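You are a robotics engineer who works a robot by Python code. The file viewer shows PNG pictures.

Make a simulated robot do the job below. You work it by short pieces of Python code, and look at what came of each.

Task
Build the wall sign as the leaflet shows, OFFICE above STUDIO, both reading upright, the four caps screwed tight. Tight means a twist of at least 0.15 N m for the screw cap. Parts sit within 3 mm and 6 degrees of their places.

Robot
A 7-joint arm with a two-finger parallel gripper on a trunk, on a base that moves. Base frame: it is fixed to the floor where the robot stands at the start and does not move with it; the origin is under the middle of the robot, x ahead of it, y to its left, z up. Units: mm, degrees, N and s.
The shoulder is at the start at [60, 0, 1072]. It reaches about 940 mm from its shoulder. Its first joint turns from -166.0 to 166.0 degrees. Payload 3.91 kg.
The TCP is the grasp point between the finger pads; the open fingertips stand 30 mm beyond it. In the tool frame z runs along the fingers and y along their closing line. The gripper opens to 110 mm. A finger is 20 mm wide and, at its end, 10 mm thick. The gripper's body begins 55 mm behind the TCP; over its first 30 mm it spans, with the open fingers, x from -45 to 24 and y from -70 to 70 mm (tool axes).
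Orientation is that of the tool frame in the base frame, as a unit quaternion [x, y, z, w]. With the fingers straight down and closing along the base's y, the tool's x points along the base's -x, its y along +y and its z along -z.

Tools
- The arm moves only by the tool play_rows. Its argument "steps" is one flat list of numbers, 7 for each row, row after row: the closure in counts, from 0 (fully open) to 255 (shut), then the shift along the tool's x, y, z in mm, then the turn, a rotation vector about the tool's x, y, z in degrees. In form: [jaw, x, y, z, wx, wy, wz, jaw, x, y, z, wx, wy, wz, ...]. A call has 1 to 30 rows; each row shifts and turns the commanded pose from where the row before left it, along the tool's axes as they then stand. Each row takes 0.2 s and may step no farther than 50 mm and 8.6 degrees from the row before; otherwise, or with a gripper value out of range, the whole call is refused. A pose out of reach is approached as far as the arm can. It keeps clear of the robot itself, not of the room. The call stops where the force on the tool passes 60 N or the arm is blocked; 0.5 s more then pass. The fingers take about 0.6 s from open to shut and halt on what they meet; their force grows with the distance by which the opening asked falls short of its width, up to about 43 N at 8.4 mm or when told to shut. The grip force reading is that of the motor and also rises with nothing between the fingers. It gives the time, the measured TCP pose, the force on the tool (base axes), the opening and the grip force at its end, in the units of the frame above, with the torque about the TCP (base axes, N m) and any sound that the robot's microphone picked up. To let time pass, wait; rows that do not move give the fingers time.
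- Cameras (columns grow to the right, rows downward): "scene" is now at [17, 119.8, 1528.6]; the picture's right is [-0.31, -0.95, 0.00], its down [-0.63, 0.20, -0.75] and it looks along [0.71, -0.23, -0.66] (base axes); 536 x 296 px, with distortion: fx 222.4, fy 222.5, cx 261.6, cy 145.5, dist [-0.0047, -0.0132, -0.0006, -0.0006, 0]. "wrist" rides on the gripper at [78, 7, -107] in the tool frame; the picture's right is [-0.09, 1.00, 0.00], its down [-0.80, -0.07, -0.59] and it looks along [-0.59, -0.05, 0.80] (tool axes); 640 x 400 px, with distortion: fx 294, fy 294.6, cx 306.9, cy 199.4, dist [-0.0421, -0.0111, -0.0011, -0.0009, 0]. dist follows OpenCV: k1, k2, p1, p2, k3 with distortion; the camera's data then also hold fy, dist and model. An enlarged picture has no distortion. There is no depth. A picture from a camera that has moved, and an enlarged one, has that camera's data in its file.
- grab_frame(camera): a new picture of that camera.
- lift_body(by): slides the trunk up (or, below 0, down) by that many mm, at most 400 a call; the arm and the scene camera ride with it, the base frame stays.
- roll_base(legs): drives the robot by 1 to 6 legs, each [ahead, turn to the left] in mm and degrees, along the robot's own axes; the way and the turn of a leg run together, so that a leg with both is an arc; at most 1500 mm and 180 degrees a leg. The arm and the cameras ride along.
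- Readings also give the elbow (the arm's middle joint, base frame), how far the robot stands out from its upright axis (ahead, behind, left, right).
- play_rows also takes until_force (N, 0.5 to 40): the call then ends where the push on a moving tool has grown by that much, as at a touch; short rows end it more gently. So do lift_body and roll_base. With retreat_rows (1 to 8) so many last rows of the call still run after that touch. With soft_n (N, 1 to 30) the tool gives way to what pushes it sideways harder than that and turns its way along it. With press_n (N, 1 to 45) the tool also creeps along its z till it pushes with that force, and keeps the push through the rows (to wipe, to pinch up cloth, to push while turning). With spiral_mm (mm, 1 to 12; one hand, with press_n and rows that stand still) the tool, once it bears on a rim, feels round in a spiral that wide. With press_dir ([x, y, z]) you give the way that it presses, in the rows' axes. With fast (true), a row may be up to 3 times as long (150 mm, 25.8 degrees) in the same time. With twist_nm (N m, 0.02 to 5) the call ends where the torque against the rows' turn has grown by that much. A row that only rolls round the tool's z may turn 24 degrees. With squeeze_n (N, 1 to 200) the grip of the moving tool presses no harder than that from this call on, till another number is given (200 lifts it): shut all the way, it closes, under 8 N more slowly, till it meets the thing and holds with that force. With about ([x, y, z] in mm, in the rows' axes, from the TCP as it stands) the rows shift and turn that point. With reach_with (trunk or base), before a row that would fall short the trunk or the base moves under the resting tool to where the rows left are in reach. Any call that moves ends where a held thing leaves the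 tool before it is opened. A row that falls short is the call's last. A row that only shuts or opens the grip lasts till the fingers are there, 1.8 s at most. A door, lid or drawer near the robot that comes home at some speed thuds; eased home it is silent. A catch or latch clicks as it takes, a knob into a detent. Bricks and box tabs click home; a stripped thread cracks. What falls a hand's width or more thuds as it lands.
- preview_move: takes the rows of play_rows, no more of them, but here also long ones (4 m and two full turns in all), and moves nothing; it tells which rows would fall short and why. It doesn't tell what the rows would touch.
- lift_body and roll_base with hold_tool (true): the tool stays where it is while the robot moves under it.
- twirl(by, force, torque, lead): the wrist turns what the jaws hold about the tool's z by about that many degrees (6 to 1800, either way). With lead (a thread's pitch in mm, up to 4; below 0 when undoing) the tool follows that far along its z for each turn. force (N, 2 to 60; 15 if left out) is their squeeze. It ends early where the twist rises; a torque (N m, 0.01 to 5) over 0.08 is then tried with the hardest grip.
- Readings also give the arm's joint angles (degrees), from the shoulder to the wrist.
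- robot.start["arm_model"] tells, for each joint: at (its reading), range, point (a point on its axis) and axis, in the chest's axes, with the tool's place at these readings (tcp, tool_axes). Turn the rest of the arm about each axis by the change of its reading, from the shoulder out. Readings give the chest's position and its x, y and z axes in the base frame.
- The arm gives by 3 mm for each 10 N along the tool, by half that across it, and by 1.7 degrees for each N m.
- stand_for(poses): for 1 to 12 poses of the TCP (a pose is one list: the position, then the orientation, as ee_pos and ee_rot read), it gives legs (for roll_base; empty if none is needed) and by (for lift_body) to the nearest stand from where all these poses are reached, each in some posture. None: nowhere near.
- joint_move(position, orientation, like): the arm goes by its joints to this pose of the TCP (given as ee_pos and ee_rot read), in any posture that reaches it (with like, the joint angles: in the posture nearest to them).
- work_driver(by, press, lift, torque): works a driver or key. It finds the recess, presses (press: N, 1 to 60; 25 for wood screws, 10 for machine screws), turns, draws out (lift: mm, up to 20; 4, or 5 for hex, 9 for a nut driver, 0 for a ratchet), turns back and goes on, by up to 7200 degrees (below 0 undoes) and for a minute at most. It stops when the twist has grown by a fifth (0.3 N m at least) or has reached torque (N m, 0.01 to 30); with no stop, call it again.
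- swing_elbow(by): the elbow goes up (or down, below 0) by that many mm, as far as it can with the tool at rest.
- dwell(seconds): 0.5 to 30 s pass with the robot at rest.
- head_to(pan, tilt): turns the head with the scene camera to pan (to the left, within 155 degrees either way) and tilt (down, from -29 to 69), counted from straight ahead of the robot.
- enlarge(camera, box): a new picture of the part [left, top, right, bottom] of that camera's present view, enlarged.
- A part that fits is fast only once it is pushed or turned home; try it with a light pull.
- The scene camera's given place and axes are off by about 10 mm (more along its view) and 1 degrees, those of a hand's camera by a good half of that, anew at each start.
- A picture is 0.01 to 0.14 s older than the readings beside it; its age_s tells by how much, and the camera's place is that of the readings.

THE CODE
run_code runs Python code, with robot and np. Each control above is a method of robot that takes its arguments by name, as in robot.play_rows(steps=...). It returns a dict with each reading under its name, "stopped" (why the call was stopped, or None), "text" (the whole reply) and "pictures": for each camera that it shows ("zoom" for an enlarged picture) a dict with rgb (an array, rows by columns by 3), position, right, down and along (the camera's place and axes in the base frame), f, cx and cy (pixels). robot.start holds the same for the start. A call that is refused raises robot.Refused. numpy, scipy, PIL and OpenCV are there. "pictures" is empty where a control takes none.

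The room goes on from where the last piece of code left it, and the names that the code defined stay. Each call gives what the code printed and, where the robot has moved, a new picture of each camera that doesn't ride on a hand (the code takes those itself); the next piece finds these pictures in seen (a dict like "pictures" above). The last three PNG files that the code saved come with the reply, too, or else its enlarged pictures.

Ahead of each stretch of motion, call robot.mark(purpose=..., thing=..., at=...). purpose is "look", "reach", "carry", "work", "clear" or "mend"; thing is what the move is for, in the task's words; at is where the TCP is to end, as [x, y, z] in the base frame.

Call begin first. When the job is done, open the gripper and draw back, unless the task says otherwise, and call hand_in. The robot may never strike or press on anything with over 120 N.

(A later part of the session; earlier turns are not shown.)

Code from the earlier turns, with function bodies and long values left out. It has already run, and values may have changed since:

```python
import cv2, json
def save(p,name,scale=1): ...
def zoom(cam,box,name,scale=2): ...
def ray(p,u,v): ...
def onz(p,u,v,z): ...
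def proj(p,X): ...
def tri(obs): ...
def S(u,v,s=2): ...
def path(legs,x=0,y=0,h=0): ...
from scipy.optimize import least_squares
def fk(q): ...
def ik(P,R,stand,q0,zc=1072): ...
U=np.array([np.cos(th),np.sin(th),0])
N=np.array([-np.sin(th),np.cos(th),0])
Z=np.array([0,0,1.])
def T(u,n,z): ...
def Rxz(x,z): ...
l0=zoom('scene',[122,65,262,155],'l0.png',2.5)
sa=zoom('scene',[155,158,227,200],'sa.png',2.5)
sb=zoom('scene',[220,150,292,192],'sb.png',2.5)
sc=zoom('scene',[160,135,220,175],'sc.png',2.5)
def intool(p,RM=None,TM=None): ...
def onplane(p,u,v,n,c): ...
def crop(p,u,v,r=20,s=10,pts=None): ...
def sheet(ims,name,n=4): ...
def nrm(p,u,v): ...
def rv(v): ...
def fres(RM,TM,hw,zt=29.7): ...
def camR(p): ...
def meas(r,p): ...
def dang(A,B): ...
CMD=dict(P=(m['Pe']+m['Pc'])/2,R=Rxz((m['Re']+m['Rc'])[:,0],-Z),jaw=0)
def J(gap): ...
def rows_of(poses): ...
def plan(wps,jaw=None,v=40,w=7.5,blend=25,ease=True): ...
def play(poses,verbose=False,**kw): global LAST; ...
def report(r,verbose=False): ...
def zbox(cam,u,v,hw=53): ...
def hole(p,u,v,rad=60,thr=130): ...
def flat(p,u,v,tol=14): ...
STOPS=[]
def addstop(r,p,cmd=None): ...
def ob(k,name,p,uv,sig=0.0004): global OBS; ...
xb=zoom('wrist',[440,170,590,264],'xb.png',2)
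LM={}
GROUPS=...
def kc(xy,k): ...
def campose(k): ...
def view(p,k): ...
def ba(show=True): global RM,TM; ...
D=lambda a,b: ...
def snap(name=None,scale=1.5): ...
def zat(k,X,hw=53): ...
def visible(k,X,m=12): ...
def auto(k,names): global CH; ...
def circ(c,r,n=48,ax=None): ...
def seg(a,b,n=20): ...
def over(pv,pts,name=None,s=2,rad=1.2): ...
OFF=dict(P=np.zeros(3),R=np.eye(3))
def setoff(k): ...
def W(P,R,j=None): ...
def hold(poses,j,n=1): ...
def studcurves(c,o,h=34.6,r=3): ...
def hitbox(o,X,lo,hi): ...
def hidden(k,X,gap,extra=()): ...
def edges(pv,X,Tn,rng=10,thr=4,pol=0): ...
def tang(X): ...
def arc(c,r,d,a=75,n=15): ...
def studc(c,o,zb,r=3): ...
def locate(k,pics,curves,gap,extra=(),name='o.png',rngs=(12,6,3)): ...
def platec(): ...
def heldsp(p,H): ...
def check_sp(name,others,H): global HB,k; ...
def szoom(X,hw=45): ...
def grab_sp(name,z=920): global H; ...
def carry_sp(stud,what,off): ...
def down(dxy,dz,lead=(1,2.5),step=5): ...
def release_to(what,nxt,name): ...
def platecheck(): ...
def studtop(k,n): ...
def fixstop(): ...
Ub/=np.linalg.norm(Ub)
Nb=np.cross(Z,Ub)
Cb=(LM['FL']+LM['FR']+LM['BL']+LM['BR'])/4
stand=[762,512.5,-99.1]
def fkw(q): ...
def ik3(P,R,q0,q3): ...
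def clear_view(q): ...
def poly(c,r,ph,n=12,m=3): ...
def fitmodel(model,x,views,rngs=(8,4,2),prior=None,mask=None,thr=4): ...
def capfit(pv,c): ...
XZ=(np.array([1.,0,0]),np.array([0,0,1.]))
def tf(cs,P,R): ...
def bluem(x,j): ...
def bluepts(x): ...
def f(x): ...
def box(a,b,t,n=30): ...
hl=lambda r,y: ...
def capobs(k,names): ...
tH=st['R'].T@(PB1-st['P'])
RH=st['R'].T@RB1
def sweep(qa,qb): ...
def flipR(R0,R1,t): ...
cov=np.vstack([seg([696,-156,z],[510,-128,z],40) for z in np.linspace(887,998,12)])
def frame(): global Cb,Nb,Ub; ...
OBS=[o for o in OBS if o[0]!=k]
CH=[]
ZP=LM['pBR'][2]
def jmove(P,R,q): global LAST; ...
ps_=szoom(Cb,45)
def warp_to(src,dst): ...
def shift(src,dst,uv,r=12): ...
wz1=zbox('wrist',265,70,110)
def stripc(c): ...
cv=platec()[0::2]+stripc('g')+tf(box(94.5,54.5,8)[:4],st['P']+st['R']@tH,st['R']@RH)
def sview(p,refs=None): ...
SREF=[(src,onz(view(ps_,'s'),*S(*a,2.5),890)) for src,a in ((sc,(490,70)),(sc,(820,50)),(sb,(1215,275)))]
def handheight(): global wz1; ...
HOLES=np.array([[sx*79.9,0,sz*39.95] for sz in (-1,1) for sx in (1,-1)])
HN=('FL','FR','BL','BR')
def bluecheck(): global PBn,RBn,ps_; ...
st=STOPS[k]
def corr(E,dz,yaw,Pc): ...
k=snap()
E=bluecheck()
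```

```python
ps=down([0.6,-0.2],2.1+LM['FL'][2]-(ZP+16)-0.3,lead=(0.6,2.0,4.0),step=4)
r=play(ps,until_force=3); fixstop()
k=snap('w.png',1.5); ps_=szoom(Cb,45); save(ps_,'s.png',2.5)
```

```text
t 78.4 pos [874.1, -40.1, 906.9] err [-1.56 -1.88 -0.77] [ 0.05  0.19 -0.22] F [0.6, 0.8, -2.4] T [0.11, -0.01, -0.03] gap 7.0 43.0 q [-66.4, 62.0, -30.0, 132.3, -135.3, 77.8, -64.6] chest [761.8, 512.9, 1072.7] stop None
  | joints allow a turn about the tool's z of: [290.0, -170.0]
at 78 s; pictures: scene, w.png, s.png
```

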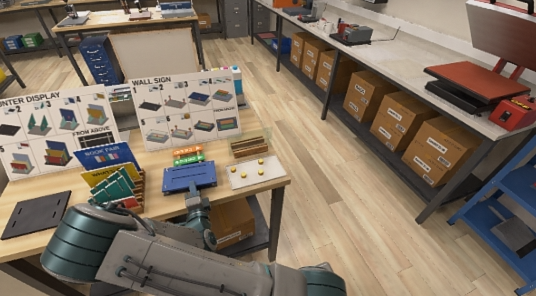

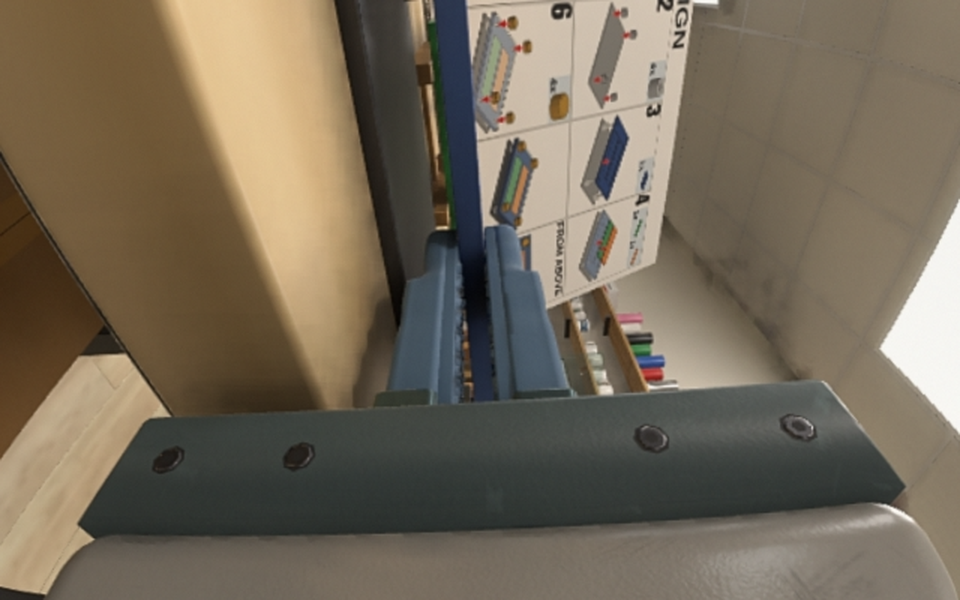

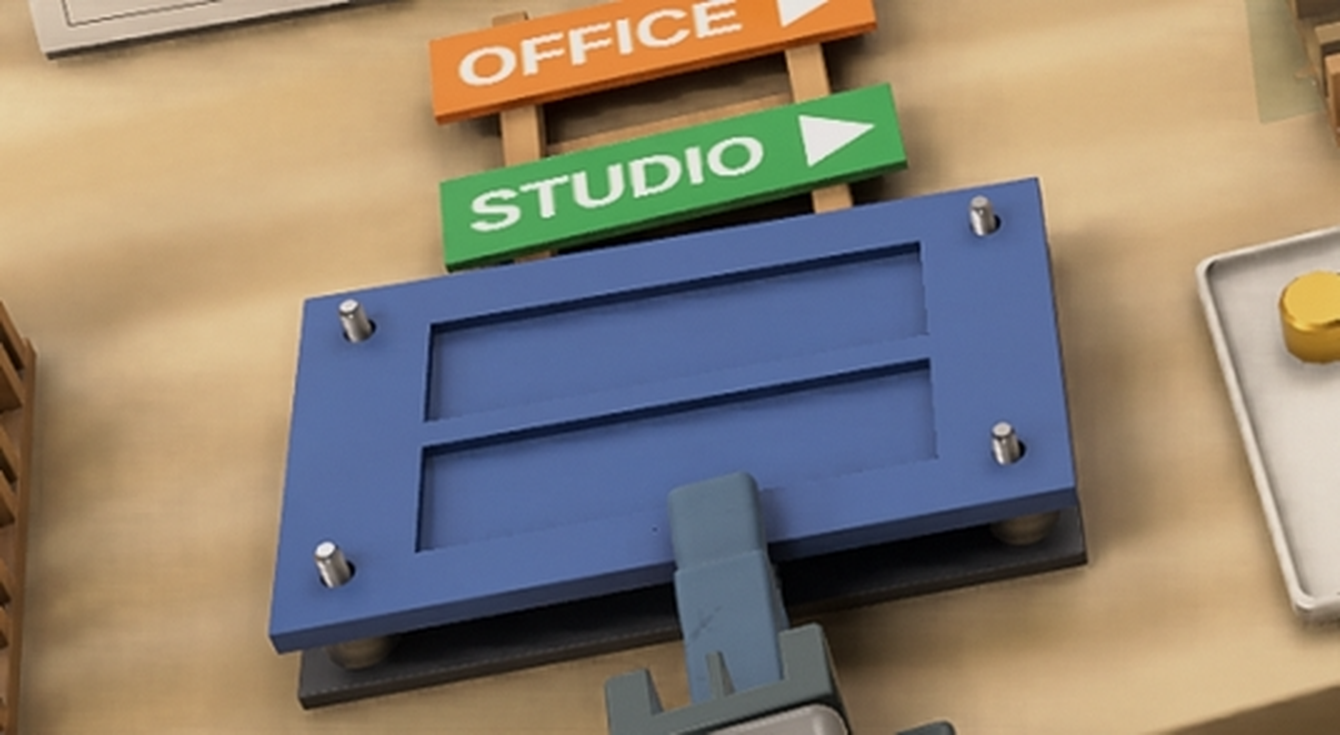

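```python
robot.mark(purpose='clear',thing='blue plate',at=list(np.round(CMD['P']+30*N+[0,0,60])))
r=play(hold([],J(14.5)))
def stripframe(c):
    P_={n:LM[c+n] for n in ('FR','FL','BL','BR')}; x=P_['FR']-P_['FL']+P_['BR']-P_['BL']; x[2]=0
    return sum(P_.values())/4,Rxz(x,-Z)
Pgs,Rgs=stripframe('g'); Pos,Ros=stripframe('o'); print(Pgs,Pos)
# leaflet lean
v0=view(l0,'s'); a=onz(v0,*S(298,710,2.5),879.3); b=onz(v0,*S(935,603,2.5),879.3)
print('leaflet',a,b,tri([(v0,*S(992,32,2.5)),(view(STOPS[k]['pic'],k),*S(657,263,1.5))]))
P=CMD['P']; R0=CMD['R']; OFF.update(P=np.array([0,0,-1.]),R=np.eye(3))
wps=[(P+34*N,R0),(P+34*N+[0,0,95],R0),([866,-85,1040],flipR(R0,Rgs,.5),J(41)),W([853,-185,1000],Rgs,J(41))]
ps=plan(wps,v=35,w=8.4,blend=14); print(len(ps))
hand=np.array([[x_,y_,z_] for x_ in (-45,24) for y_ in (-70,70) for z_ in (-55,-110)]+[[x_,y_,30] for x_ in (-10,10) for y_ in (-31,31)]+[[x_,y_,z_] for x_ in (60,105) for y_ in (-20,30) for z_ in (-85,-135)],float)
def checkpath(ps,step=2):
    q=np.array(LAST['joint angles'])
    for i,(P_,R_,_) in enumerate(ps):
        q,err=ik(P_,R_,stand,q); X=hand@R_.T+P_; ov=(X-Cb)@N<123
        if i%step==0 or i==len(ps)-1: print(i,P_.round(0),q.round(0),round(err,1),'lowest over table',X[ov,2].min().round(),'cover',np.linalg.norm(X[:,None]-cov[None],axis=2).min().round())
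checkpath(ps)
ps_=szoom(Cb,45); save(ps_,'s.png',2)
```

```text
t 79.0 pos [874.3, -40.2, 906.9] err [-1.36 -1.98 -0.77] [ 0.05  0.19 -0.22] F [0.2, 0.0, -0.4] T [-0.01, -0.01, 0.0] gap 14.2 0.1 q [-66.4, 62.0, -30.0, 132.2, -135.3, 77.7, -64.7] chest [761.8, 512.9, 1072.7] stop None
  | mean force: [-0.08, -0.08, -0.45]
  | joints allow a turn about the tool's z of: [290.0, -170.0]
[ 850.72 -204.98  895.21] [ 842.03 -264.1   895.21]
leaflet [1003.76 -353.32  879.3 ] [ 671.83 -281.8   879.3 ] (array([ 562.06, -409.41, 1144.03]), [0.2, 0.2])
28
0 [877. -27. 908.] [ -67.   62.  -29.  134. -134.   79.  -64.] 0.0 lowest over table 877.0 cover 195.0
2 [880.  -5. 941.] [ -70.   56.  -30.  139. -134.   79.  -66.] 0.0 lowest over table 910.0 cover 210.0
4 [ 880.   -6. 1002.] [ -73.   44.  -34.  142. -136.   74.  -72.] 0.0 lowest over table 971.0 cover 209.0
6 [ 878.  -20. 1010.] [ -72.   42.  -32.  135. -121.   68.  -73.] 0.0 lowest over table 977.0 cover 196.0
8 [ 875.  -35. 1017.] [ -70.   40.  -29.  128. -105.   63.  -77.] 0.0 lowest over table 967.0 cover 183.0
10 [ 872.  -49. 1024.] [-67.  39. -27. 120. -90.  61. -81.] 0.0 lowest over table 951.0 cover 172.0
12 [ 870.  -64. 1030.] [-63.  38. -24. 111. -75.  61. -85.] 0.0 lowest over table 968.0 cover 164.0
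14 [ 867.  -78. 1037.] [-57.  37. -22. 102. -62.  62. -88.] 0.0 lowest over table 990.0 cover 156.0
16 [ 865.  -95. 1036.] [-51.  39. -19.  93. -49.  65. -90.] 0.0 lowest over table 999.0 cover 147.0
18 [ 862. -113. 1029.] [-45.  41. -16.  85. -37.  67. -89.] 0.0 lowest over table 992.0 cover 139.0
20 [ 860. -131. 1022.] [-39.  43. -14.  77. -26.  69. -87.] 0.0 lowest over table 987.0 cover 136.0
22 [ 858. -149. 1015.] [-33.  45. -11.  71. -15.  70. -84.] 0.0 lowest over table 981.0 cover 138.0
24 [ 855. -167. 1008.] [-27.  46.  -8.  66.  -5.  70. -80.] 0.0 lowest over table 976.0 cover 136.0
26 [ 853. -182. 1002.] [-22.  48.  -6.  64.   3.  69. -76.] 0.0 lowest over table 972.0 cover 111.0
27 [ 853. -185. 1001.] [-21.  48.  -6.  64.   5.  69. -75.] 0.0 lowest over table 971.0 cover 106.0
at 79 s; pictures: scene, s.png
```

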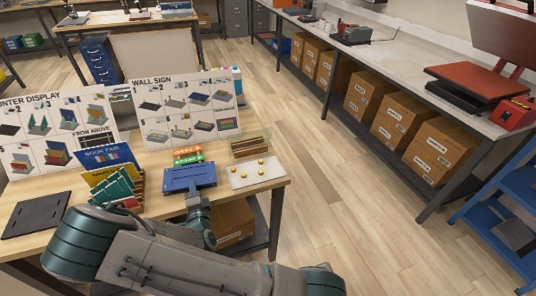

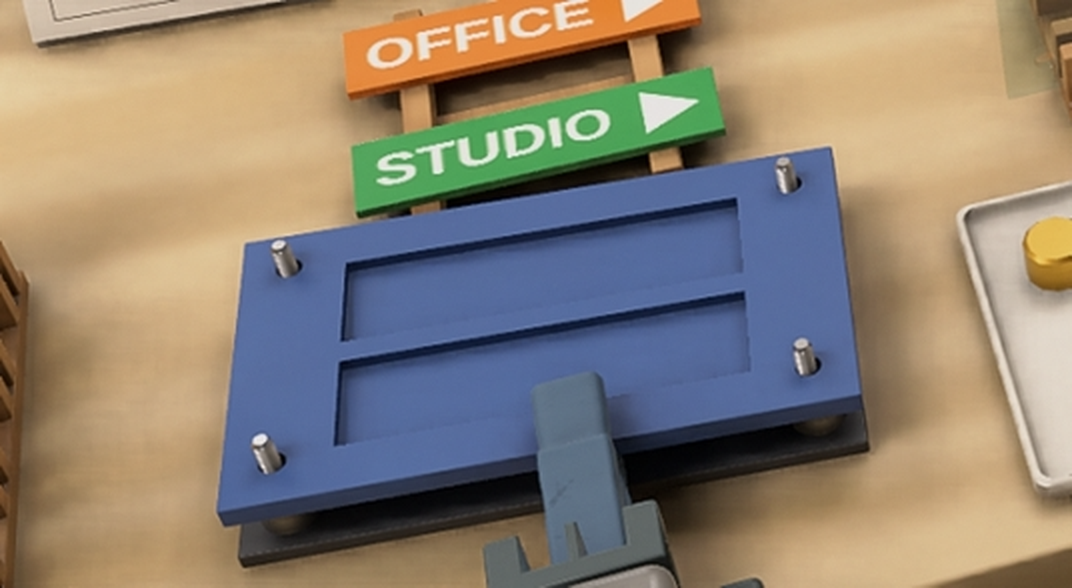

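```python
def plan_from(pose,wps,**kw):
    old=dict(CMD); CMD.update(P=pose[0],R=pose[1],jaw=pose[2])
    try: return plan(wps,**kw)
    finally: CMD.update(old)
j=CMD['jaw']; pre=[(P+7*N,R0,j),(P+19*N,R0,j),(P+29*N+[0,0,1],R0,j)]
ps=pre+plan_from(pre[-1],wps[1:],v=38,w=8.4,blend=25); print(len(ps))
robot.mark(purpose='reach',thing='STUDIO strip',at=[851,-205,923])
r=play(ps); k=snap('w.png',2)
```

```text
29
t 85.1 pos [851.8, -187.1, 1001.8] err [-1.2 -2.1  0.8] [-0.11  0.12  0.03] F [-1.0, -0.3, 0.5] T [0.01, -0.04, 0.0] gap 40.9 0.0 q [-22.1, 48.1, -7.8, 63.5, 6.1, 68.7, -76.1] chest [761.0, 511.9, 1072.8] stop None
  | joints allow a turn about the tool's z of: [270.0, -110.0]
at 85 s; pictures: scene, w.png
```

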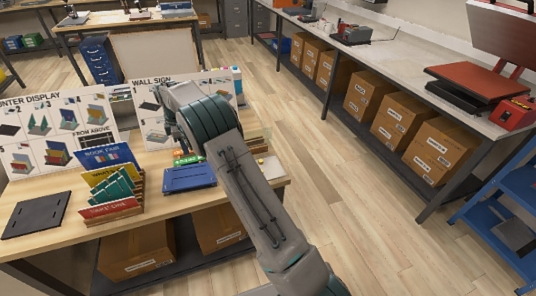

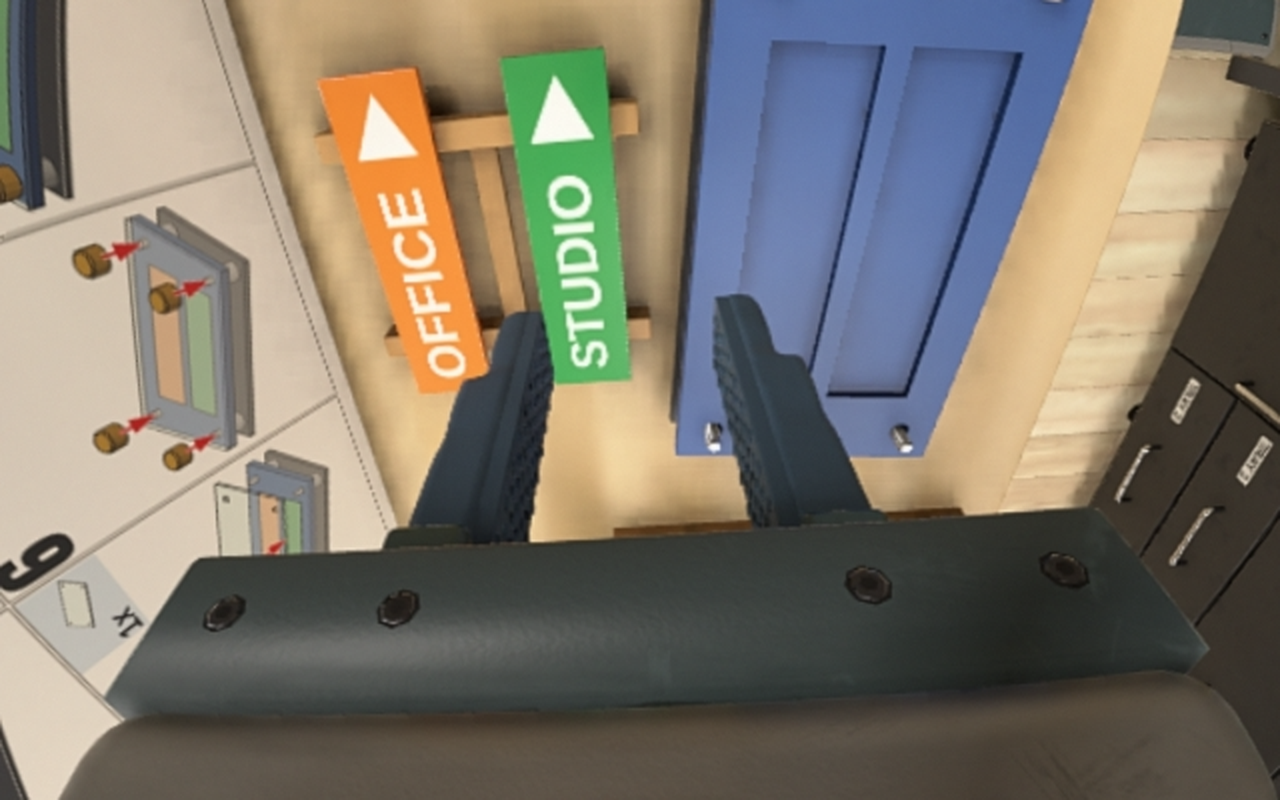

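```python
def corner(pv,X,d1,d2,L=13,rngs=(14,4),thr=2.0):
    X=np.array(X,float)
    for rng in rngs:
        lines=[]
        for d in (d1,d2):
            Y=seg(X+2.5*d,X+L*d,24); uv,n,ok=edges(pv,Y,np.tile(d,(24,1)),rng,thr)
            if ok.sum()<8: return None
            Q=np.array([onz(pv,*a,X[2]) for a in uv[ok]]); e=np.cross(Z,d); lines.append((e,np.median(Q@e)))
        X=np.r_[np.linalg.solve([lines[0][0][:2],lines[1][0][:2]],[lines[0][1],lines[1][1]]),X[2]]
    return X
def cdirs(n,Ux=None):
    if Ux is None: Ux={'g':-Rgs[:,0],'o':-Ros[:,0]}.get(n[0],Ub)
    Nx=np.cross(Z,Ux); return (Ux if n[2]=='R' else -Ux),(Nx if n[1]=='B' else -Nx)
ZU=ZP+24
for pre_,a,n0,n1 in (('f',62.3,37.3,4.2),('b',62.3,-4.2,-37.3),('u',94.7,54.7,-54.7)):
    for fb_,nn in (('F',n0),('B',n1)):
        for lr,uu in (('L',a),('R',-a)): LM[pre_+fb_+lr]=np.array([Cb[0]-.5,Cb[1],ZU])+uu*Ub+nn*Nb
GROUPS.append([a+b for a in 'fbu' for b in ('FL','FR','BL','BR')])
def corners(k,names,gap=None,pic=None,extra=()):
    for n in names:
        d1,d2=cdirs(n)
        if k=='s': p,pv=pic
        else:
            if not visible(k,LM[n],6) or hidden(k,np.array([LM[n],LM[n]+8*d1,LM[n]+8*d2]),LAST['finger_gap'],extra).any(): continue
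            p=zat(k,LM[n]+3*(d1+d2),53)[0]; pv=view(p,k)
        X=corner(pv,LM[n],d1,d2,rngs=(3,2) if k=='s' else (9,3))
        if X is None: print(n,'-',end='; '); continue
        print(n,(X-LM[n])[:2],end='; '); ob(k,n,p,proj(view(p,k),X)[0],0.0005); CH[-1]=crop(p,*proj(pv,X)[0],r=25,s=3.2,pts=proj(pv,X))
    print()
CH=[]
o=campose(k)[0]
locate(k,[zbox('wrist',270,110,170)],stripc('g')+stripc('o'),41,name=None)
for n in ('FL','BL'): studtop(k,n)
corners(k,[a+b for a in 'go' for b in ('FL','FR','BL','BR')]); ba(False)
corners(k,GROUPS[-1]); sheet(CH,'ch.png',8); CH=[]
corners('s',GROUPS[-1],pic=(ps_,sview(ps_))); sheet(CH,'ch2.png',8); ba(False); setoff(k)
def dims(c):
    d1,d2=cdirs(c+'BR'); return c,[round(float((LM[c+a]-LM[c+b])@d),2) for a,b,d in (('FL','FR',d1),('BL','BR',d1),('FL','BL',d2),('FR','BR',d2))],LM[c+'FR'][2].round(2)
for c in 'gofbu': print(dims(c))
```

```text
n 137 med 0.26 vs meas [-1.88  1.7  -0.33  0.02  0.03  0.38] P [ 850.34 -185.16 1001.38]
FL [-9.7  1.6]; BL [-8.6  0.3]; gFL [ 0.35 -0.24]; gFR [0.16 0.48]; gBR [-0.13  0.08]; oFR [0.59 0.42]; oBL [-0.03 -0.19]; oBR [0.16 0.07]; 
rms 0.53 finger 0.63 TM [  76.06    3.83 -100.4 ] rot [0.43 0.32 0.34] k% [ 0.08 -0.04 -0.05] scene [ 8.65 13.86 16.56  0.68  0.04 -0.53  0.22]
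outliers []
fFL [0.73 0.83]; fFR [0.25 0.83]; fBR [0.05 0.15]; bFR [0.08 0.52]; bBR [-0.12 -0.13]; uFL [0.61 0.35]; uBL [ 0.15 -1.06]; 
scene shift [ 0.41 -0.28] 3
fFL [ 0.67 -0.37]; fFR [0.69 0.26]; fBL [ 0.48 -1.2 ]; fBR [ 0.5  -0.57]; bFL [ 0.39 -0.98]; bFR [ 0.31 -0.07]; bBL [ 0.23 -1.69]; bBR [ 0.25 -1.02]; uFL [ 0.53 -0.92]; uFR [ 1.23 -0.09]; uBL [ 0.09 -0.98]; uBR [0. 0.]; 
rms 0.53 finger 0.64 TM [  76.02    3.8  -100.39] rot [0.44 0.32 0.35] k% [ 0.11  0.02 -0.06] scene [ 7.57 14.49 16.28  0.64 -0.01 -0.47  0.19]
outliers []
OFF [-2.29 -0.02  0.74] [-0.03  0.23  0.33]
('g', [123.4, 123.49, 32.24, 32.77], np.float64(895.73))
('o', [123.06, 123.33, 32.92, 32.67], np.float64(895.72))
('f', [124.67, 124.39, 33.71, 33.72], np.float64(909.33))
('b', [124.46, 124.52, 33.1, 33.69], np.float64(909.34))
('u', [189.63, 189.53, 110.49, 109.4], np.float64(908.95))
at 85 s; pictures: ch.png, ch2.png
```

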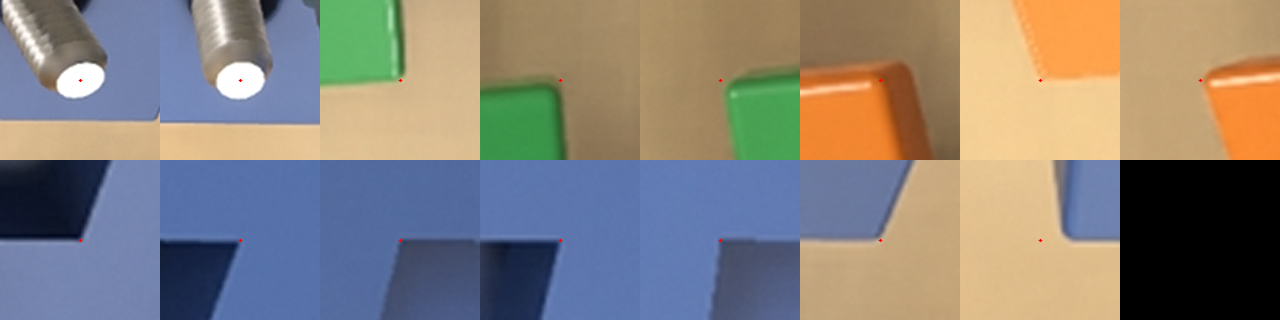

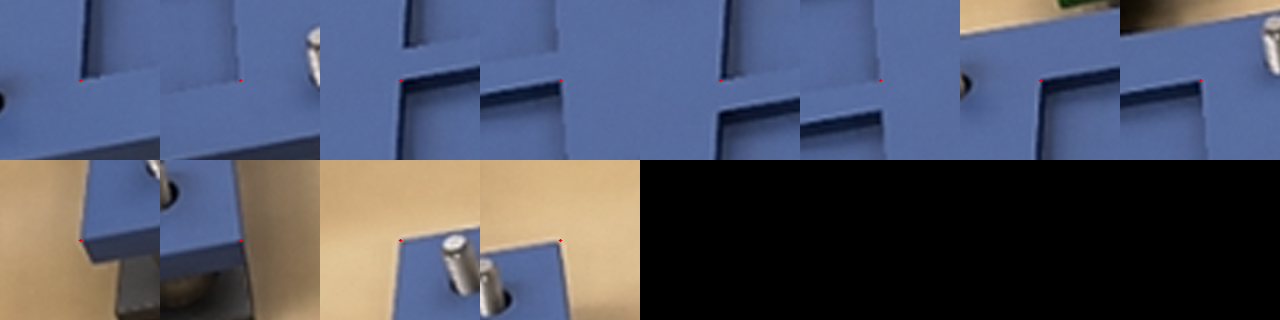

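```python
OBS=[o for o in OBS if o[1][0]!='u']; GROUPS[-1]=[n for n in GROUPS[-1] if n[0]!='u']; ba(False)
pv=sview(ps_)
for n in ('pFL','pFR'): print(n,shift(sa,ps_,proj(pv,LM[n]-[0,0,6])[0],7))
A=dict(ps_); A['rgb']=warp_to(sa,ps_)
sheet([crop(q,*proj(v_,LM[n])[0],r=12,s=8,pts=proj(v_,LM[n])) for q,v_ in ((A,view(ps_,'s')),(ps_,pv)) for n in ('FL','FR','BL','BR','pFL','pFR')],'ch.png',6)
st=STOPS[k]; print(st['P']-st['P0'],dang(st['R'],st['R0']))
for kk,p,a,b in ((1,xb,(216,237),(205,219)),(1,xb,(1082,178),(1065,163)),(1,xb,(913,480),(897,466))):
    pv=view(p,kk); X=onz(pv,*S(*a),LM['gFR'][2]); print(X-onplane(pv,*S(*b),U,U@X))
print(len(STOPS)-1,[ (i,s_['P'].round(0).tolist()) for i,s_ in enumerate(STOPS)][-7:])
```

```text
rms 0.53 finger 0.64 TM [  76.      3.8  -100.42] rot [0.44 0.32 0.35] k% [ 0.11  0.   -0.09] scene [ 7.4  14.06 16.83  0.68 -0.02 -0.47  0.19]
outliers []
scene shift [ 0.41 -0.28] 3
pFL [ 0.26 -2.52  0.99]
pFR [-0.79 -1.13  0.99]
[-1.5   1.84  0.02] [-0.01  0.08  0.38]
[-0.06 -0.43  4.05]
[-0.04 -0.27  3.53]
[0.03 0.24 3.67]
27 [(21, [609.0, -193.0, 1037.0]), (22, [607.0, -195.0, 1013.0]), (23, [878.0, -37.0, 1018.0]), (24, [874.0, -39.0, 934.0]), (25, [876.0, -37.0, 926.0]), (26, [875.0, -40.0, 907.0]), (27, [851.0, -185.0, 1002.0])]
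at 85 s; pictures: ch.png
```

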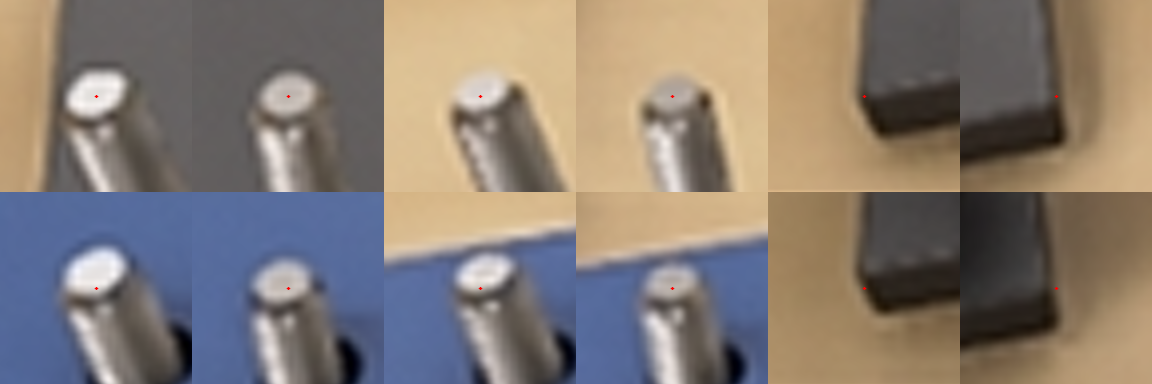

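```python
ST=('FL','FR','BL','BR')
def retire(names,tag,keep=lambda o:False):
    global OBS
    OBS=[(o[0],o[1]+tag,o[2],o[3]) if o[1] in names and not keep(o) else o for o in OBS]
    for g in GROUPS:
        for n in names:
            if n in g: g.append(n+tag)
    for n in names: LM[n+tag]=LM[n].copy()
retire(ST,'0',lambda o:o[0]!='s' and o[0]>=23)
pv=sview(ps_); CH=[]
for n,d in zip(ST,[(-1,-17),(-5,-7),(4,-15),(-1,-5)]):
    ob('s',n,ps_,proj(view(ps_,'s'),LM[n])[0]+np.array(d)/8,0.0004)
ba(False); setoff(k); frame(); ZP=LM['pBR'][2]
for kk in (23,27): st=STOPS[kk]; print(st['P']-st['P0'],dang(st['R'],st['R0']))
print({n:LM[n]-LM[n+'0'] for n in ST})
for c in 'gofb': print(dims(c))
Pgs,Rgs=stripframe('g'); Pos,Ros=stripframe('o'); print(Pgs,Pos,ZP)
```

```text
scene shift [ 0.41 -0.28] 3
rms 0.49 finger 0.55 TM [  76.14    3.95 -100.45] rot [0.4  0.31 0.31] k% [-0.04 -0.22 -0.04] scene [ 5.83 14.12 16.78  0.69 -0.07 -0.39  0.29]
outliers []
OFF [-2.29 -0.78  0.51] [-0.02  0.23  0.3 ]
[ 870.38 -111.33  919.27] -13.880208830721028 160.07 159.91 79.98 80.77
[ 1.87 -0.39 -0.74] [ 0.08 -0.16 -0.06]
[-1.51  1.08 -0.2 ] [-0.01  0.07  0.35]
{'FL': array([-0.24, -1.47, -0.04]), 'FR': array([ 0.12, -0.19, -0.12]), 'BL': array([-0.21, -1.55,  0.02]), 'BR': array([ 0.03, -0.97,  0.03])}
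('g', [123.88, 123.96, 32.15, 32.88], np.float64(894.7))
('o', [123.51, 123.74, 33.19, 32.75], np.float64(894.68))
('f', [124.99, 124.13, 33.08, 33.81], np.float64(908.65))
('b', [124.2, 124.25, 33.1, 33.77], np.float64(908.66))
[ 851.32 -205.62  894.68] [ 842.7  -264.95  894.68] 884.6009185413214
at 85 s; pictures: none, as the robot has not moved
```

```python
def ortho(pv,P,R,a=63,b=17,s=8):
    xs=np.arange(-a,a,1/s); ys=np.arange(-b,b,1/s); G=np.stack(np.meshgrid(xs,ys),-1); X=P+G[...,:1]*R[:,0]+G[...,1:]*R[:,1]
    c=(X-pv['position'])@np.stack([pv['right'],pv['down'],pv['along']],1); u=c[...,0]/c[...,2]*pv['f']+pv['cx']; v=c[...,1]/c[...,2]*pv['fy']+pv['cy']
    return cv2.remap(pv['rgb'],u.astype(np.float32),v.astype(np.float32),cv2.INTER_LINEAR),G,X
def letters(pv,P,R,c,mask=None):
    im,G,X=ortho(pv,P,R,59,13.5); g=im[...,0 if c=='g' else 2].astype(float); bad=im.max(2)==0
    if mask: bad|=mask(X.reshape(-1,3)).reshape(bad.shape)
    g2=np.where(bad,np.nan,g); lo=np.nanpercentile(g2,30); hi=np.nanpercentile(g2,92)
    n,lab,stt,cen=cv2.connectedComponentsWithStats((g>(lo+hi)/2).astype(np.uint8)); out=[]; bad=cv2.dilate(bad.astype(np.uint8),np.ones((5,5)))>0
    bad[[0,-1]]=True; bad[:,[0,-1]]=True
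    for i in range(1,n):
        m=lab==i
        if stt[i,4]>20*64 and not (m&bad).any(): out.append(np.r_[G[m].mean(0),m.sum()/64])
    return np.array(sorted(out,key=lambda a:a[0]))
LET={}
def letobs(k,p,c,pv=None):
    P_,R_=(Pgs,Rgs) if c=='g' else (Pos,Ros); pv=pv or view(p,k)
    L=letters(pv,P_,R_,c,None if k in ('s',1) else (lambda X:hidden(k,X,LAST['finger_gap'])))
    if c not in LET: LET[c]=L; GROUPS.append([f'L{c}{i}' for i in range(len(L))]); print(L.T)
    for a in L:
        i=np.argmin(np.abs(LET[c][:,0]-a[0]))
        if abs(a[2]/LET[c][i,2]-1)<0.2: ob(k,f'L{c}{i}',p,proj(view(p,k),P_+R_[:,:2]@a[:2])[0],0.0003); print(i,(a-LET[c][i])[:2],end=';')
    print()
for c in 'go': letobs('s',sc,c)
p27=zbox('wrist',250,110,160)
for c in 'go': letobs(27,p27,c)
GROUPS[-2]+=GROUPS.pop() if False else []
OBS=[(o[0],o[1],o[2],0.002) if o[1][0] in 'go' else o for o in OBS]
ba(False); setoff(27); print(STOPS[27]['P']-STOPS[27]['P0'],dang(STOPS[27]['R'],STOPS[27]['R0']),LM['Lg3'],LM['Lo3'])
r=play(plan([W(Pgs+[0,0,38],Rgs)],v=30)); k=snap('w.png',1.5)
ph=zbox('wrist',290,135,215)
for c in 'go': letobs(k,ph,c)
ba(False); setoff(k); print(STOPS[k]['P'],LM['Lg3'],LM['Lo3'])
```

```text
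[[-48.03 -34.5  -20.48  -5.54   5.56  16.65  42.29]
 [ -0.61  -2.58  -0.22  -0.65  -0.68  -0.65  -0.5 ]
 [102.61  70.88 102.41 115.56  46.89 113.7  217.48]]
0 [0. 0.];1 [0. 0.];2 [0. 0.];3 [0. 0.];4 [0. 0.];5 [0. 0.];6 [0. 0.];
[[-46.64 -32.67 -19.34  -8.35   1.61  16.74  42.37]
 [ -0.86  -2.09  -2.11  -0.76  -0.87  -0.79  -0.84]
 [122.62  87.95  89.97  48.64  97.31 111.95 215.2 ]]
0 [0. 0.];1 [0. 0.];2 [0. 0.];3 [0. 0.];4 [0. 0.];5 [0. 0.];6 [0. 0.];
0 [0.28 0.3 ];1 [0.32 0.28];2 [0.21 0.29];3 [0.29 0.34];4 [0.27 0.37];5 [0.27 0.35];6 [0.24 0.37];
1 [0.43 0.5 ];2 [0.45 0.59];3 [0.37 0.46];4 [0.49 0.64];5 [0.49 0.63];6 [0.28 0.73];
rms 0.37 finger 0.55 TM [  76.11    4.03 -100.46] rot [0.41 0.3  0.31] k% [-0.03 -0.27 -0.08] scene [ 8.08 13.32 18.34  0.8   0.01 -0.49  0.16]
outliers []
OFF [-2.26 -0.74  0.51] [-0.04  0.23  0.28]
[-1.47  1.12 -0.21] [-0.02  0.07  0.33] [ 856.47 -206.75  894.67] [ 850.52 -266.47  894.71]
t 86.5 pos [854.0, -204.3, 930.0] err [ 0.42  0.58 -2.18] [-0.18 -0.11 -0.12] F [0.5, -0.8, -0.3] T [0.03, 0.0, -0.04] gap 40.9 0.0 q [-21.1, 55.4, -6.7, 61.1, 6.4, 63.6, -76.0] chest [761.4, 512.0, 1072.8] stop None
  | joints allow a turn about the tool's z of: [270.0, -110.0]
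0 [-0.49  0.99];1 [-0.61  0.91];2 [-0.76  0.99];3 [-0.8  1. ];4 [-0.89  1.  ];5 [-0.97  0.87];6 [-1.08  0.79];
3 [-0.81  1.23];4 [-0.77  1.33];5 [-0.83  1.29];6 [-1.18  1.32];
rms 0.38 finger 0.59 TM [  76.1     3.97 -100.44] rot [0.42 0.29 0.3 ] k% [ 0.02 -0.22 -0.08] scene [ 6.94 13.03 17.97  0.81 -0.02 -0.41  0.28]
outliers []
OFF [-1.36 -0.12 -0.82] [-0.14 -0.1  -0.16]
[ 852.22 -205.    931.35] [ 856.84 -206.58  894.58] [ 850.98 -266.43  894.53]
at 87 s; pictures: scene, w.png
```

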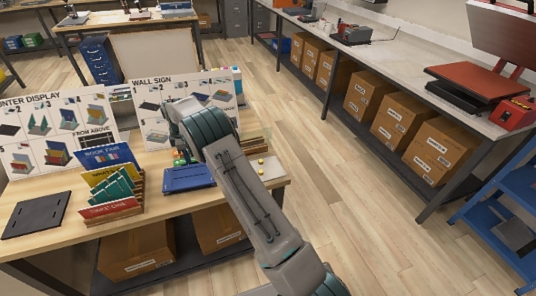

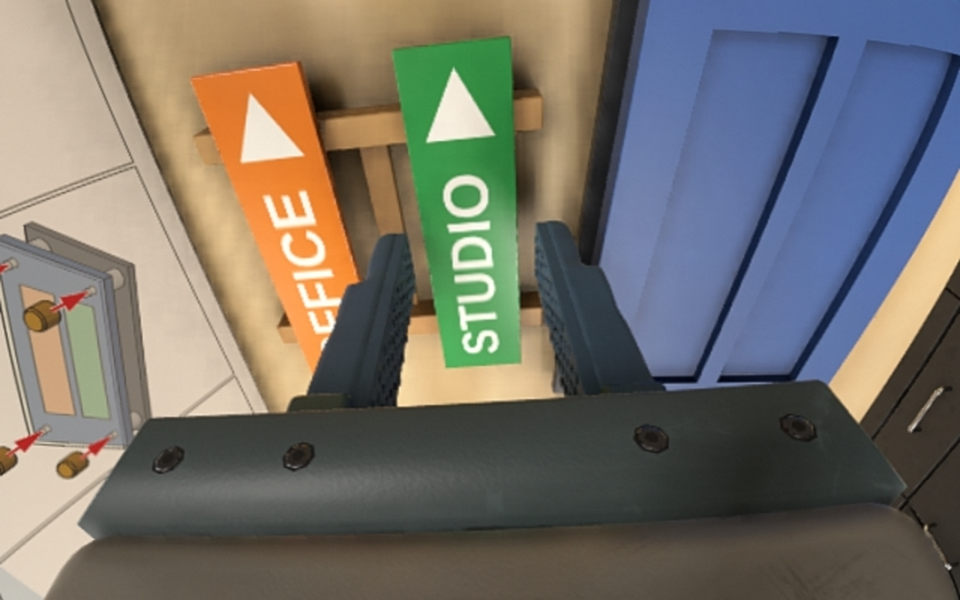

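```python
CH=[]; corners(k,['fFR','fBR','bFR','bBR','fFL','fBL','bFL']); sheet(CH,'ch.png',8); ba(False); setoff(k)
for c in 'fb': print(dims(c))
ZS=np.mean([LM[n][2] for n in LM if n[0]=='L']); print(ZS,STOPS[k]['P'])
Pgs[2]=Pos[2]=ZS
za_=zat(k,Pgs+Rgs@[55,0,0],60)[0]; zb_=zat(k,Pgs+Rgs@[-52,0,0],53)[0]; zc_=zat(k,Pos+Ros@[55,4,0],60)[0]; zd_=zat(k,(LM['bFR']+LM['bBR'])/2+8*Ub,70)[0]
def rect(a,b,z=0,n=60): return [seg([-a,s_*b,z],[a,s_*b,z],n) for s_ in (1,-1)]+[seg([s_*a,-b,z],[s_*a,b,z],n//4) for s_ in (1,-1)]
def pocketc(c):
    P_=[LM[c+n] for n in ('FR','FL','BL','BR')]; return [seg(P_[i],P_[(i+1)%4],60 if i%2==0 else 16)[1:-1] for i in range(4)]
cv=tf(rect(61.6,16.2)+rect(61.6,16.2,4)[0:3:2],Pgs,Rgs)+tf(rect(61.6,16.2)+rect(61.6,16.2,4)[0:3:2],Pos,Ros)+pocketc('b')+[pocketc('b')[0]-[0,0,4.3]]
sheet([over(view(p,k),cv,s=1,rad=.8) for p in (za_,zb_,zc_,zd_)],'o.png',2)
```

```text
fBR [0.09 0.11]; bFR [0.2 0.1]; bBR [0.07 0.02]; 
rms 0.38 finger 0.58 TM [  76.11    3.97 -100.44] rot [0.42 0.3  0.3 ] k% [ 0.01 -0.22 -0.07] scene [ 7.23 13.04 17.89  0.8  -0.   -0.43  0.28]
outliers []
OFF [-1.41 -0.09 -0.82] [-0.16 -0.12 -0.14]
('f', [124.9, 123.91, 33.28, 33.82], np.float64(908.55))
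('b', [123.88, 123.96, 33.1, 33.84], np.float64(908.56))
894.5872778312278 [ 852.17 -204.97  931.36]
at 87 s; pictures: ch.png, o.png
```

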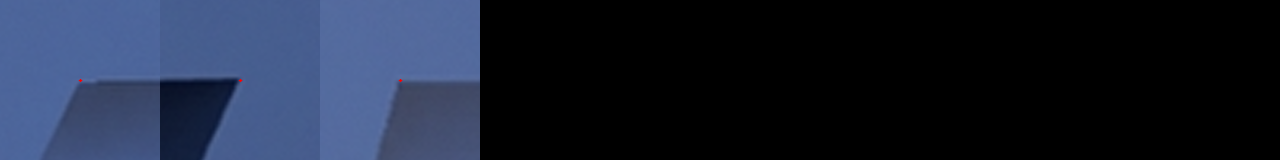

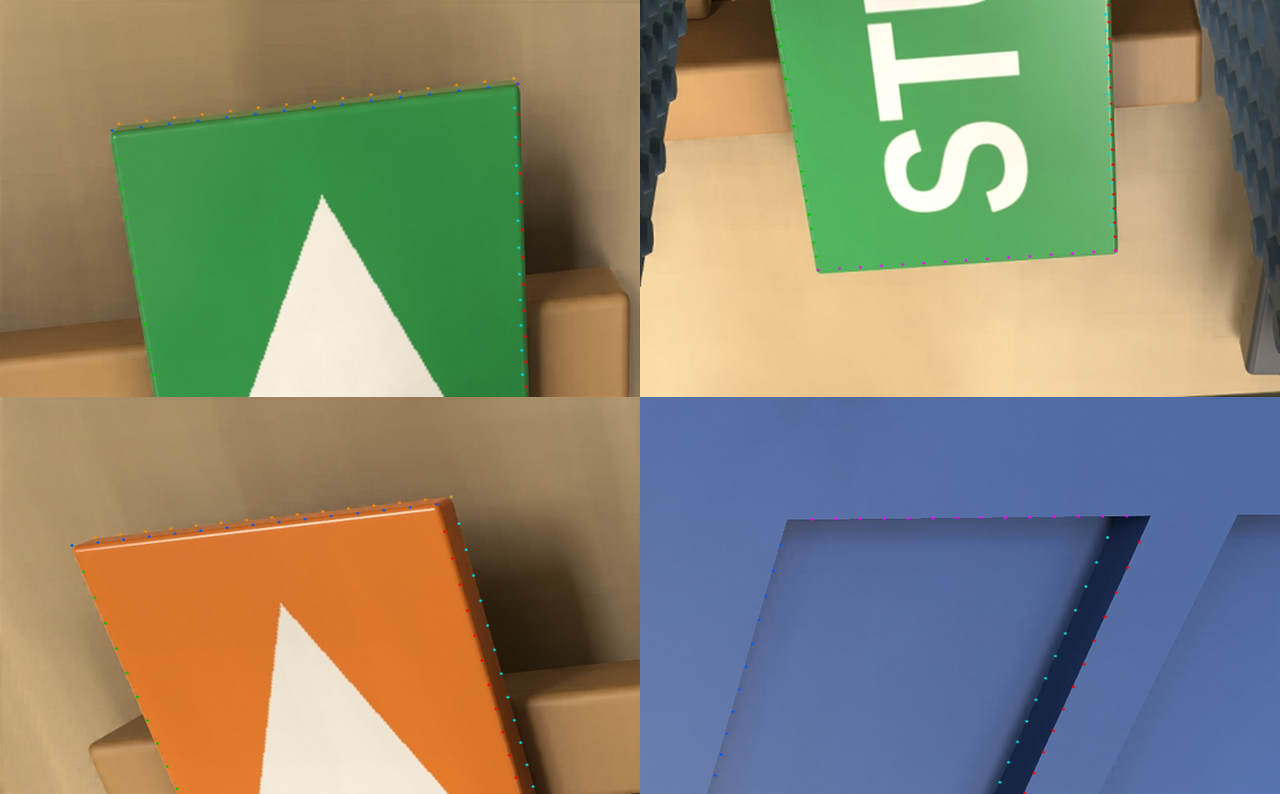

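```python
def stripfit(pvs,P,R,kk,free=False):
    def pose(x): return P+R@[x[0],x[1],0],R@rv([0,0,x[2]])
    def model(x,j):
        a,b=x[3:5]; o=R.T@(pvs[j]['position']-P); cs=[]
        for s_ in (1,-1):
            z=3.6 if s_*o[1]>b else 0.3; cs.append(seg([-a+2,s_*b,z],[a-2,s_*b,z],100))
            z=3.6 if s_*o[0]>a else 0.3; cs.append(seg([s_*a,-b+2,z],[s_*a,b-2,z],30))
        return tf(cs,*pose(x))
    x,med,n=fitmodel(model,[0,0,0,61.7,16.35],pvs,(6,3,2),mask=lambda X,j:hidden(kk,X,LAST['finger_gap']+3)); print('strip',x,med,n); return pose(x)
Pgs,Rgs=stripfit([view(za_,k),view(zb_,k)],Pgs,Rgs,k)
LL={'g':np.array([Rgs.T@(LM[f'Lg{i}']-Pgs) for i in range(7)])}; print(LL['g'].T)
OFF['R']=rv(dang(OFF['R'],np.eye(3))*0.4+0.6*np.array([-0.04,0.23,0.28])*0.6)
r=play(plan([W(Pgs+[0,0,27.8],Rgs)],v=12)); k=snap()
ph=zbox('wrist',290,135,215)
for c in 'go': letobs(k,ph,c)
ba(False); setoff(k); st=STOPS[k]
def stripnow(c):
    A=LL[c]; B=np.array([LM[f'L{c}{i}'] for i in range(7)]); R0=Rgs if c=='g' else Ros
    s=least_squares(lambda x:(A@(rv([0,0,x[3]])@R0).T+x[:3]-B).ravel(),np.r_[B.mean(0),0]); return s.x[:3],rv([0,0,s.x[3]])@R0
Pgs,Rgs=stripnow('g'); print('strip in tool',st['R'].T@(Pgs-st['P']),dang(st['R'].T@Rgs,np.eye(3)))
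```

```text
strip [-0.47 -0.03 -0.05 62.   16.47] 0.1 144
[[-47.56 -34.04 -20.1   -5.11   5.96  17.03  42.65]
 [ -0.12  -2.15   0.29  -0.11  -0.12  -0.17  -0.05]
 [  0.03   0.02   0.01   0.01   0.     0.01   0.03]]
t 87.4 pos [853.9, -205.8, 923.9] err [ 0.71 -0.18  0.69] [-0.06  0.26  0.28] F [0.0, 0.2, 0.2] T [-0.01, 0.0, 0.01] gap 40.9 0.0 q [-21.1, 56.4, -6.7, 60.4, 6.0, 63.5, -76.2] chest [761.4, 512.0, 1072.8] stop None
  | joints allow a turn about the tool's z of: [270.0, -120.0]
0 [0.12 1.5 ];1 [0.03 1.47];2 [-0.09  1.45];3 [-0.15  1.46];4 [-0.18  1.5 ];5 [-0.25  1.31];6 [-0.29  1.18];
3 [-0.69  1.51];4 [-0.66  1.6 ];5 [-0.65  1.53];6 [-0.96  1.49];
rms 0.39 finger 0.6 TM [  76.11    3.92 -100.43] rot [0.42 0.29 0.29] k% [ 0.04 -0.2  -0.09] scene [ 6.59 12.77 17.46  0.8  -0.01 -0.39  0.35]
outliers []
OFF [-0.9  -0.87  0.63] [-0.04  0.19  0.14]
strip in tool [ 0.41  0.92 29.23] [ 0.02 -0.16  0.01]
at 87 s; pictures: scene, 243_zoom.png
```

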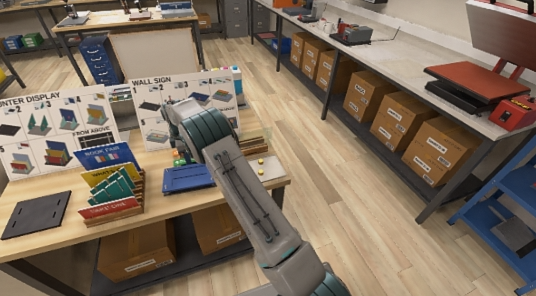

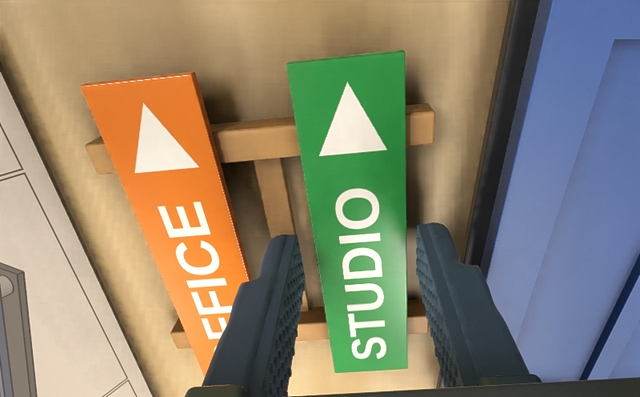

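```python
r=play(hold([(CMD['P']+st['R']@[0.2,0.7,1.5],CMD['R'],CMD['jaw'])],255),squeeze_n=16)
k=snap(); ph=zbox('wrist',290,135,215)
letobs(k,ph,'o'); CH=[]; ba(False); corners(k,['bFR','bBR']); ba(False); setoff(k); st=STOPS[k]
def inhand(c,t0,R0,p=None):
    p=p or zbox('wrist',305,135,185); pv=view(p,None); L=letters(pv,t0,R0,c); A=[];B=[]
    for a in L:
        i=np.argmin(np.abs(LL[c][:,0]-a[0]))
        if abs(a[2]/LET[c][i,2]-1)<0.2: A.append(LL[c][i]*[1,1,0]); B.append(proj(pv,t0+R0[:,:2]@a[:2])[0])
    A=np.array(A);B=np.array(B)
    s=least_squares(lambda x:np.r_[(proj(pv,A@rv(x[3:]).T+x[:3])-B).ravel()/.1,x[3]/.05],np.r_[t0,dang(R0,np.eye(3))]); print('in hand',s.x,len(A),s.fun.std().round(2)); return s.x[:3],rv(s.x[3:])
Pgs,Rgs=stripnow('g'); t0=st['R'].T@(Pgs-st['P']); print(t0); t0[1]=0
tS,RS=inhand('g',t0,np.eye(3)); save(zbox('wrist',315,165,80),'w.png',1.5)
```

```text
t 88.9 pos [852.9, -203.8, 921.1] err [-0.19  1.1  -0.61] [-0.06  0.26  0.28] F [0.4, 0.2, -0.2] T [0.0, 0.02, 0.02] gap 32.3 12.9 q [-21.2, 56.4, -6.6, 60.7, 6.0, 63.2, -76.2] chest [761.4, 512.0, 1072.8] stop None
  | joints allow a turn about the tool's z of: [270.0, -120.0]
3 [-0.14  2.65];4 [-0.12  2.71];5 [-0.14  2.61];6 [-0.53  2.61];
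rms 0.39 finger 0.61 TM [  76.11    3.87 -100.47] rot [0.42 0.28 0.28] k% [ 0.03 -0.17 -0.12] scene [ 6.32 12.43 17.2   0.82 -0.   -0.36  0.39]
outliers []
bFR [-0.06 -0.03]; bBR [-0.09 -0.02]; 
rms 0.39 finger 0.61 TM [  76.11    3.87 -100.48] rot [0.42 0.28 0.28] k% [ 0.03 -0.17 -0.12] scene [ 6.3  12.47 17.15  0.81 -0.   -0.36  0.39]
outliers []
OFF [-0.8  -0.74  0.12] [-0.06  0.24  0.19]
[ 0.28  0.37 27.18]
in hand [ 0.57 -0.04 27.26  0.   -0.03 -0.  ] 7 1.16
at 89 s; pictures: scene, w.png
```

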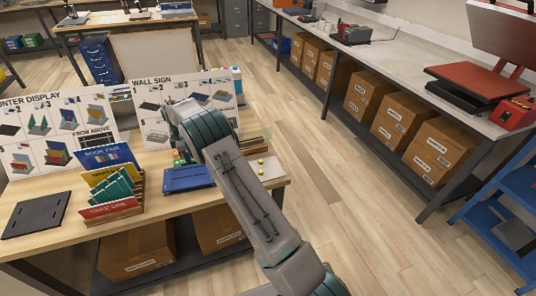

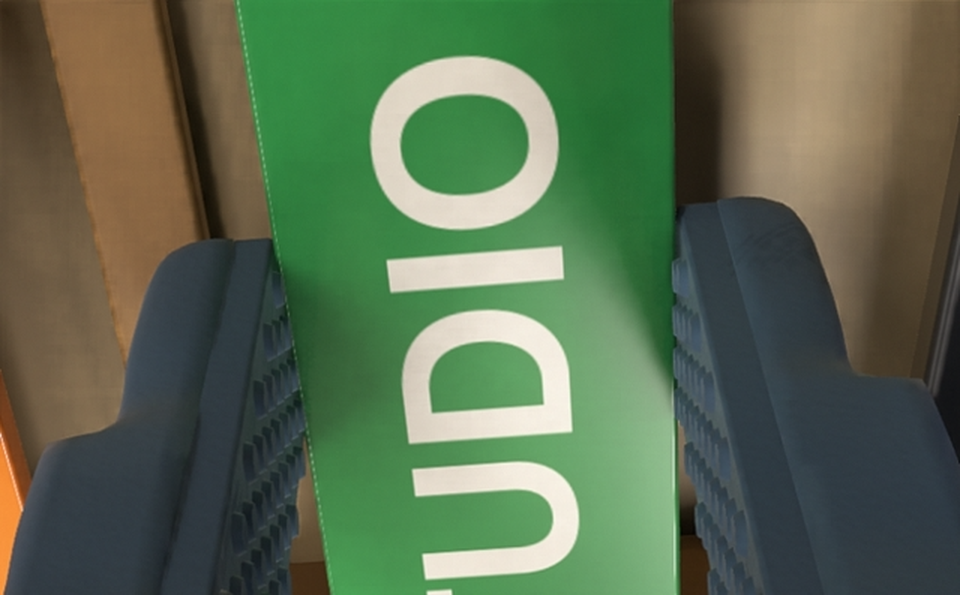

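```python
def pocketframe():
    nm=[a+b for a in 'fb' for b in ('FL','FR','BL','BR') if sum(o[1]==a+b for o in OBS)>1]
    def pts(x):
        R=rv([0,0,x[2]]); return np.array([np.r_[x[:2],0]+R@[x[3]*(1 if n[2]=='L' else -1),x[5]*(1 if n[0]=='f' else -1)+x[4]*(1 if n[1]=='F' else -1),0] for n in nm])[:,:2]
    s=least_squares(lambda x:(pts(x)-np.array([LM[n][:2] for n in nm])).ravel(),[870,-111,-13.8,62.3,16.8,20.8]); print('pockets',s.x,len(nm),np.abs(s.fun).max().round(2))
    x=s.x; z=np.mean([LM[n][2] for n in nm]); R=rv([0,0,x[2]]); C=np.r_[x[:2],z]
    for n in [a+b for a in 'fb' for b in ('FL','FR','BL','BR')]:
        if n not in nm: LM[n]=C+R@[x[3]*(1 if n[2]=='L' else -1),x[5]*(1 if n[0]=='f' else -1)+x[4]*(1 if n[1]=='F' else -1),0]
    return {'f':C+R@[0,x[5],0],'b':C-R@[0,x[5],0],'R':Rxz(-R[:,0],-Z),'C':C,'x':x}
PK=pocketframe()
Rt=PK['R']@RS.T; Pt=PK['f']+[0,0,4+3.0]-Rt@tS
OFF.update(P=np.array([-0.8,-0.5,0]),R=rv([-0.06,0.15,0.1]))
robot.mark(purpose='carry',thing='STUDIO strip into the lower pocket',at=list(np.round(Pt-[0,0,4])))
P=CMD['P']; r=play(plan([([P[0],P[1],960],CMD['R']),W([Pt[0],Pt[1],960],Rt),W(Pt,Rt)],v=26,blend=14))
k=snap('w.png',2); tS,RS=inhand('g',tS,RS)
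```

```text
pockets [ 870.24 -110.1   -13.5    62.37   16.91   20.92] 5 0.04
t 91.3 pos [877.2, -89.6, 942.8] err [ 0.7  -0.24 -0.07] [ 0.02 -0.12 -0.18] F [0.3, 0.2, -0.5] T [-0.01, -0.03, 0.02] gap 32.3 13.2 q [-27.7, 38.7, -8.1, 91.9, 6.9, 49.9, -68.6] chest [760.3, 511.7, 1072.5] stop None
  | joints allow a turn about the tool's z of: [280.0, -150.0]
in hand [ 0.56 -0.04 27.27 -0.   -0.03 -0.02] 7 1.35
at 91 s; pictures: scene, w.png
```

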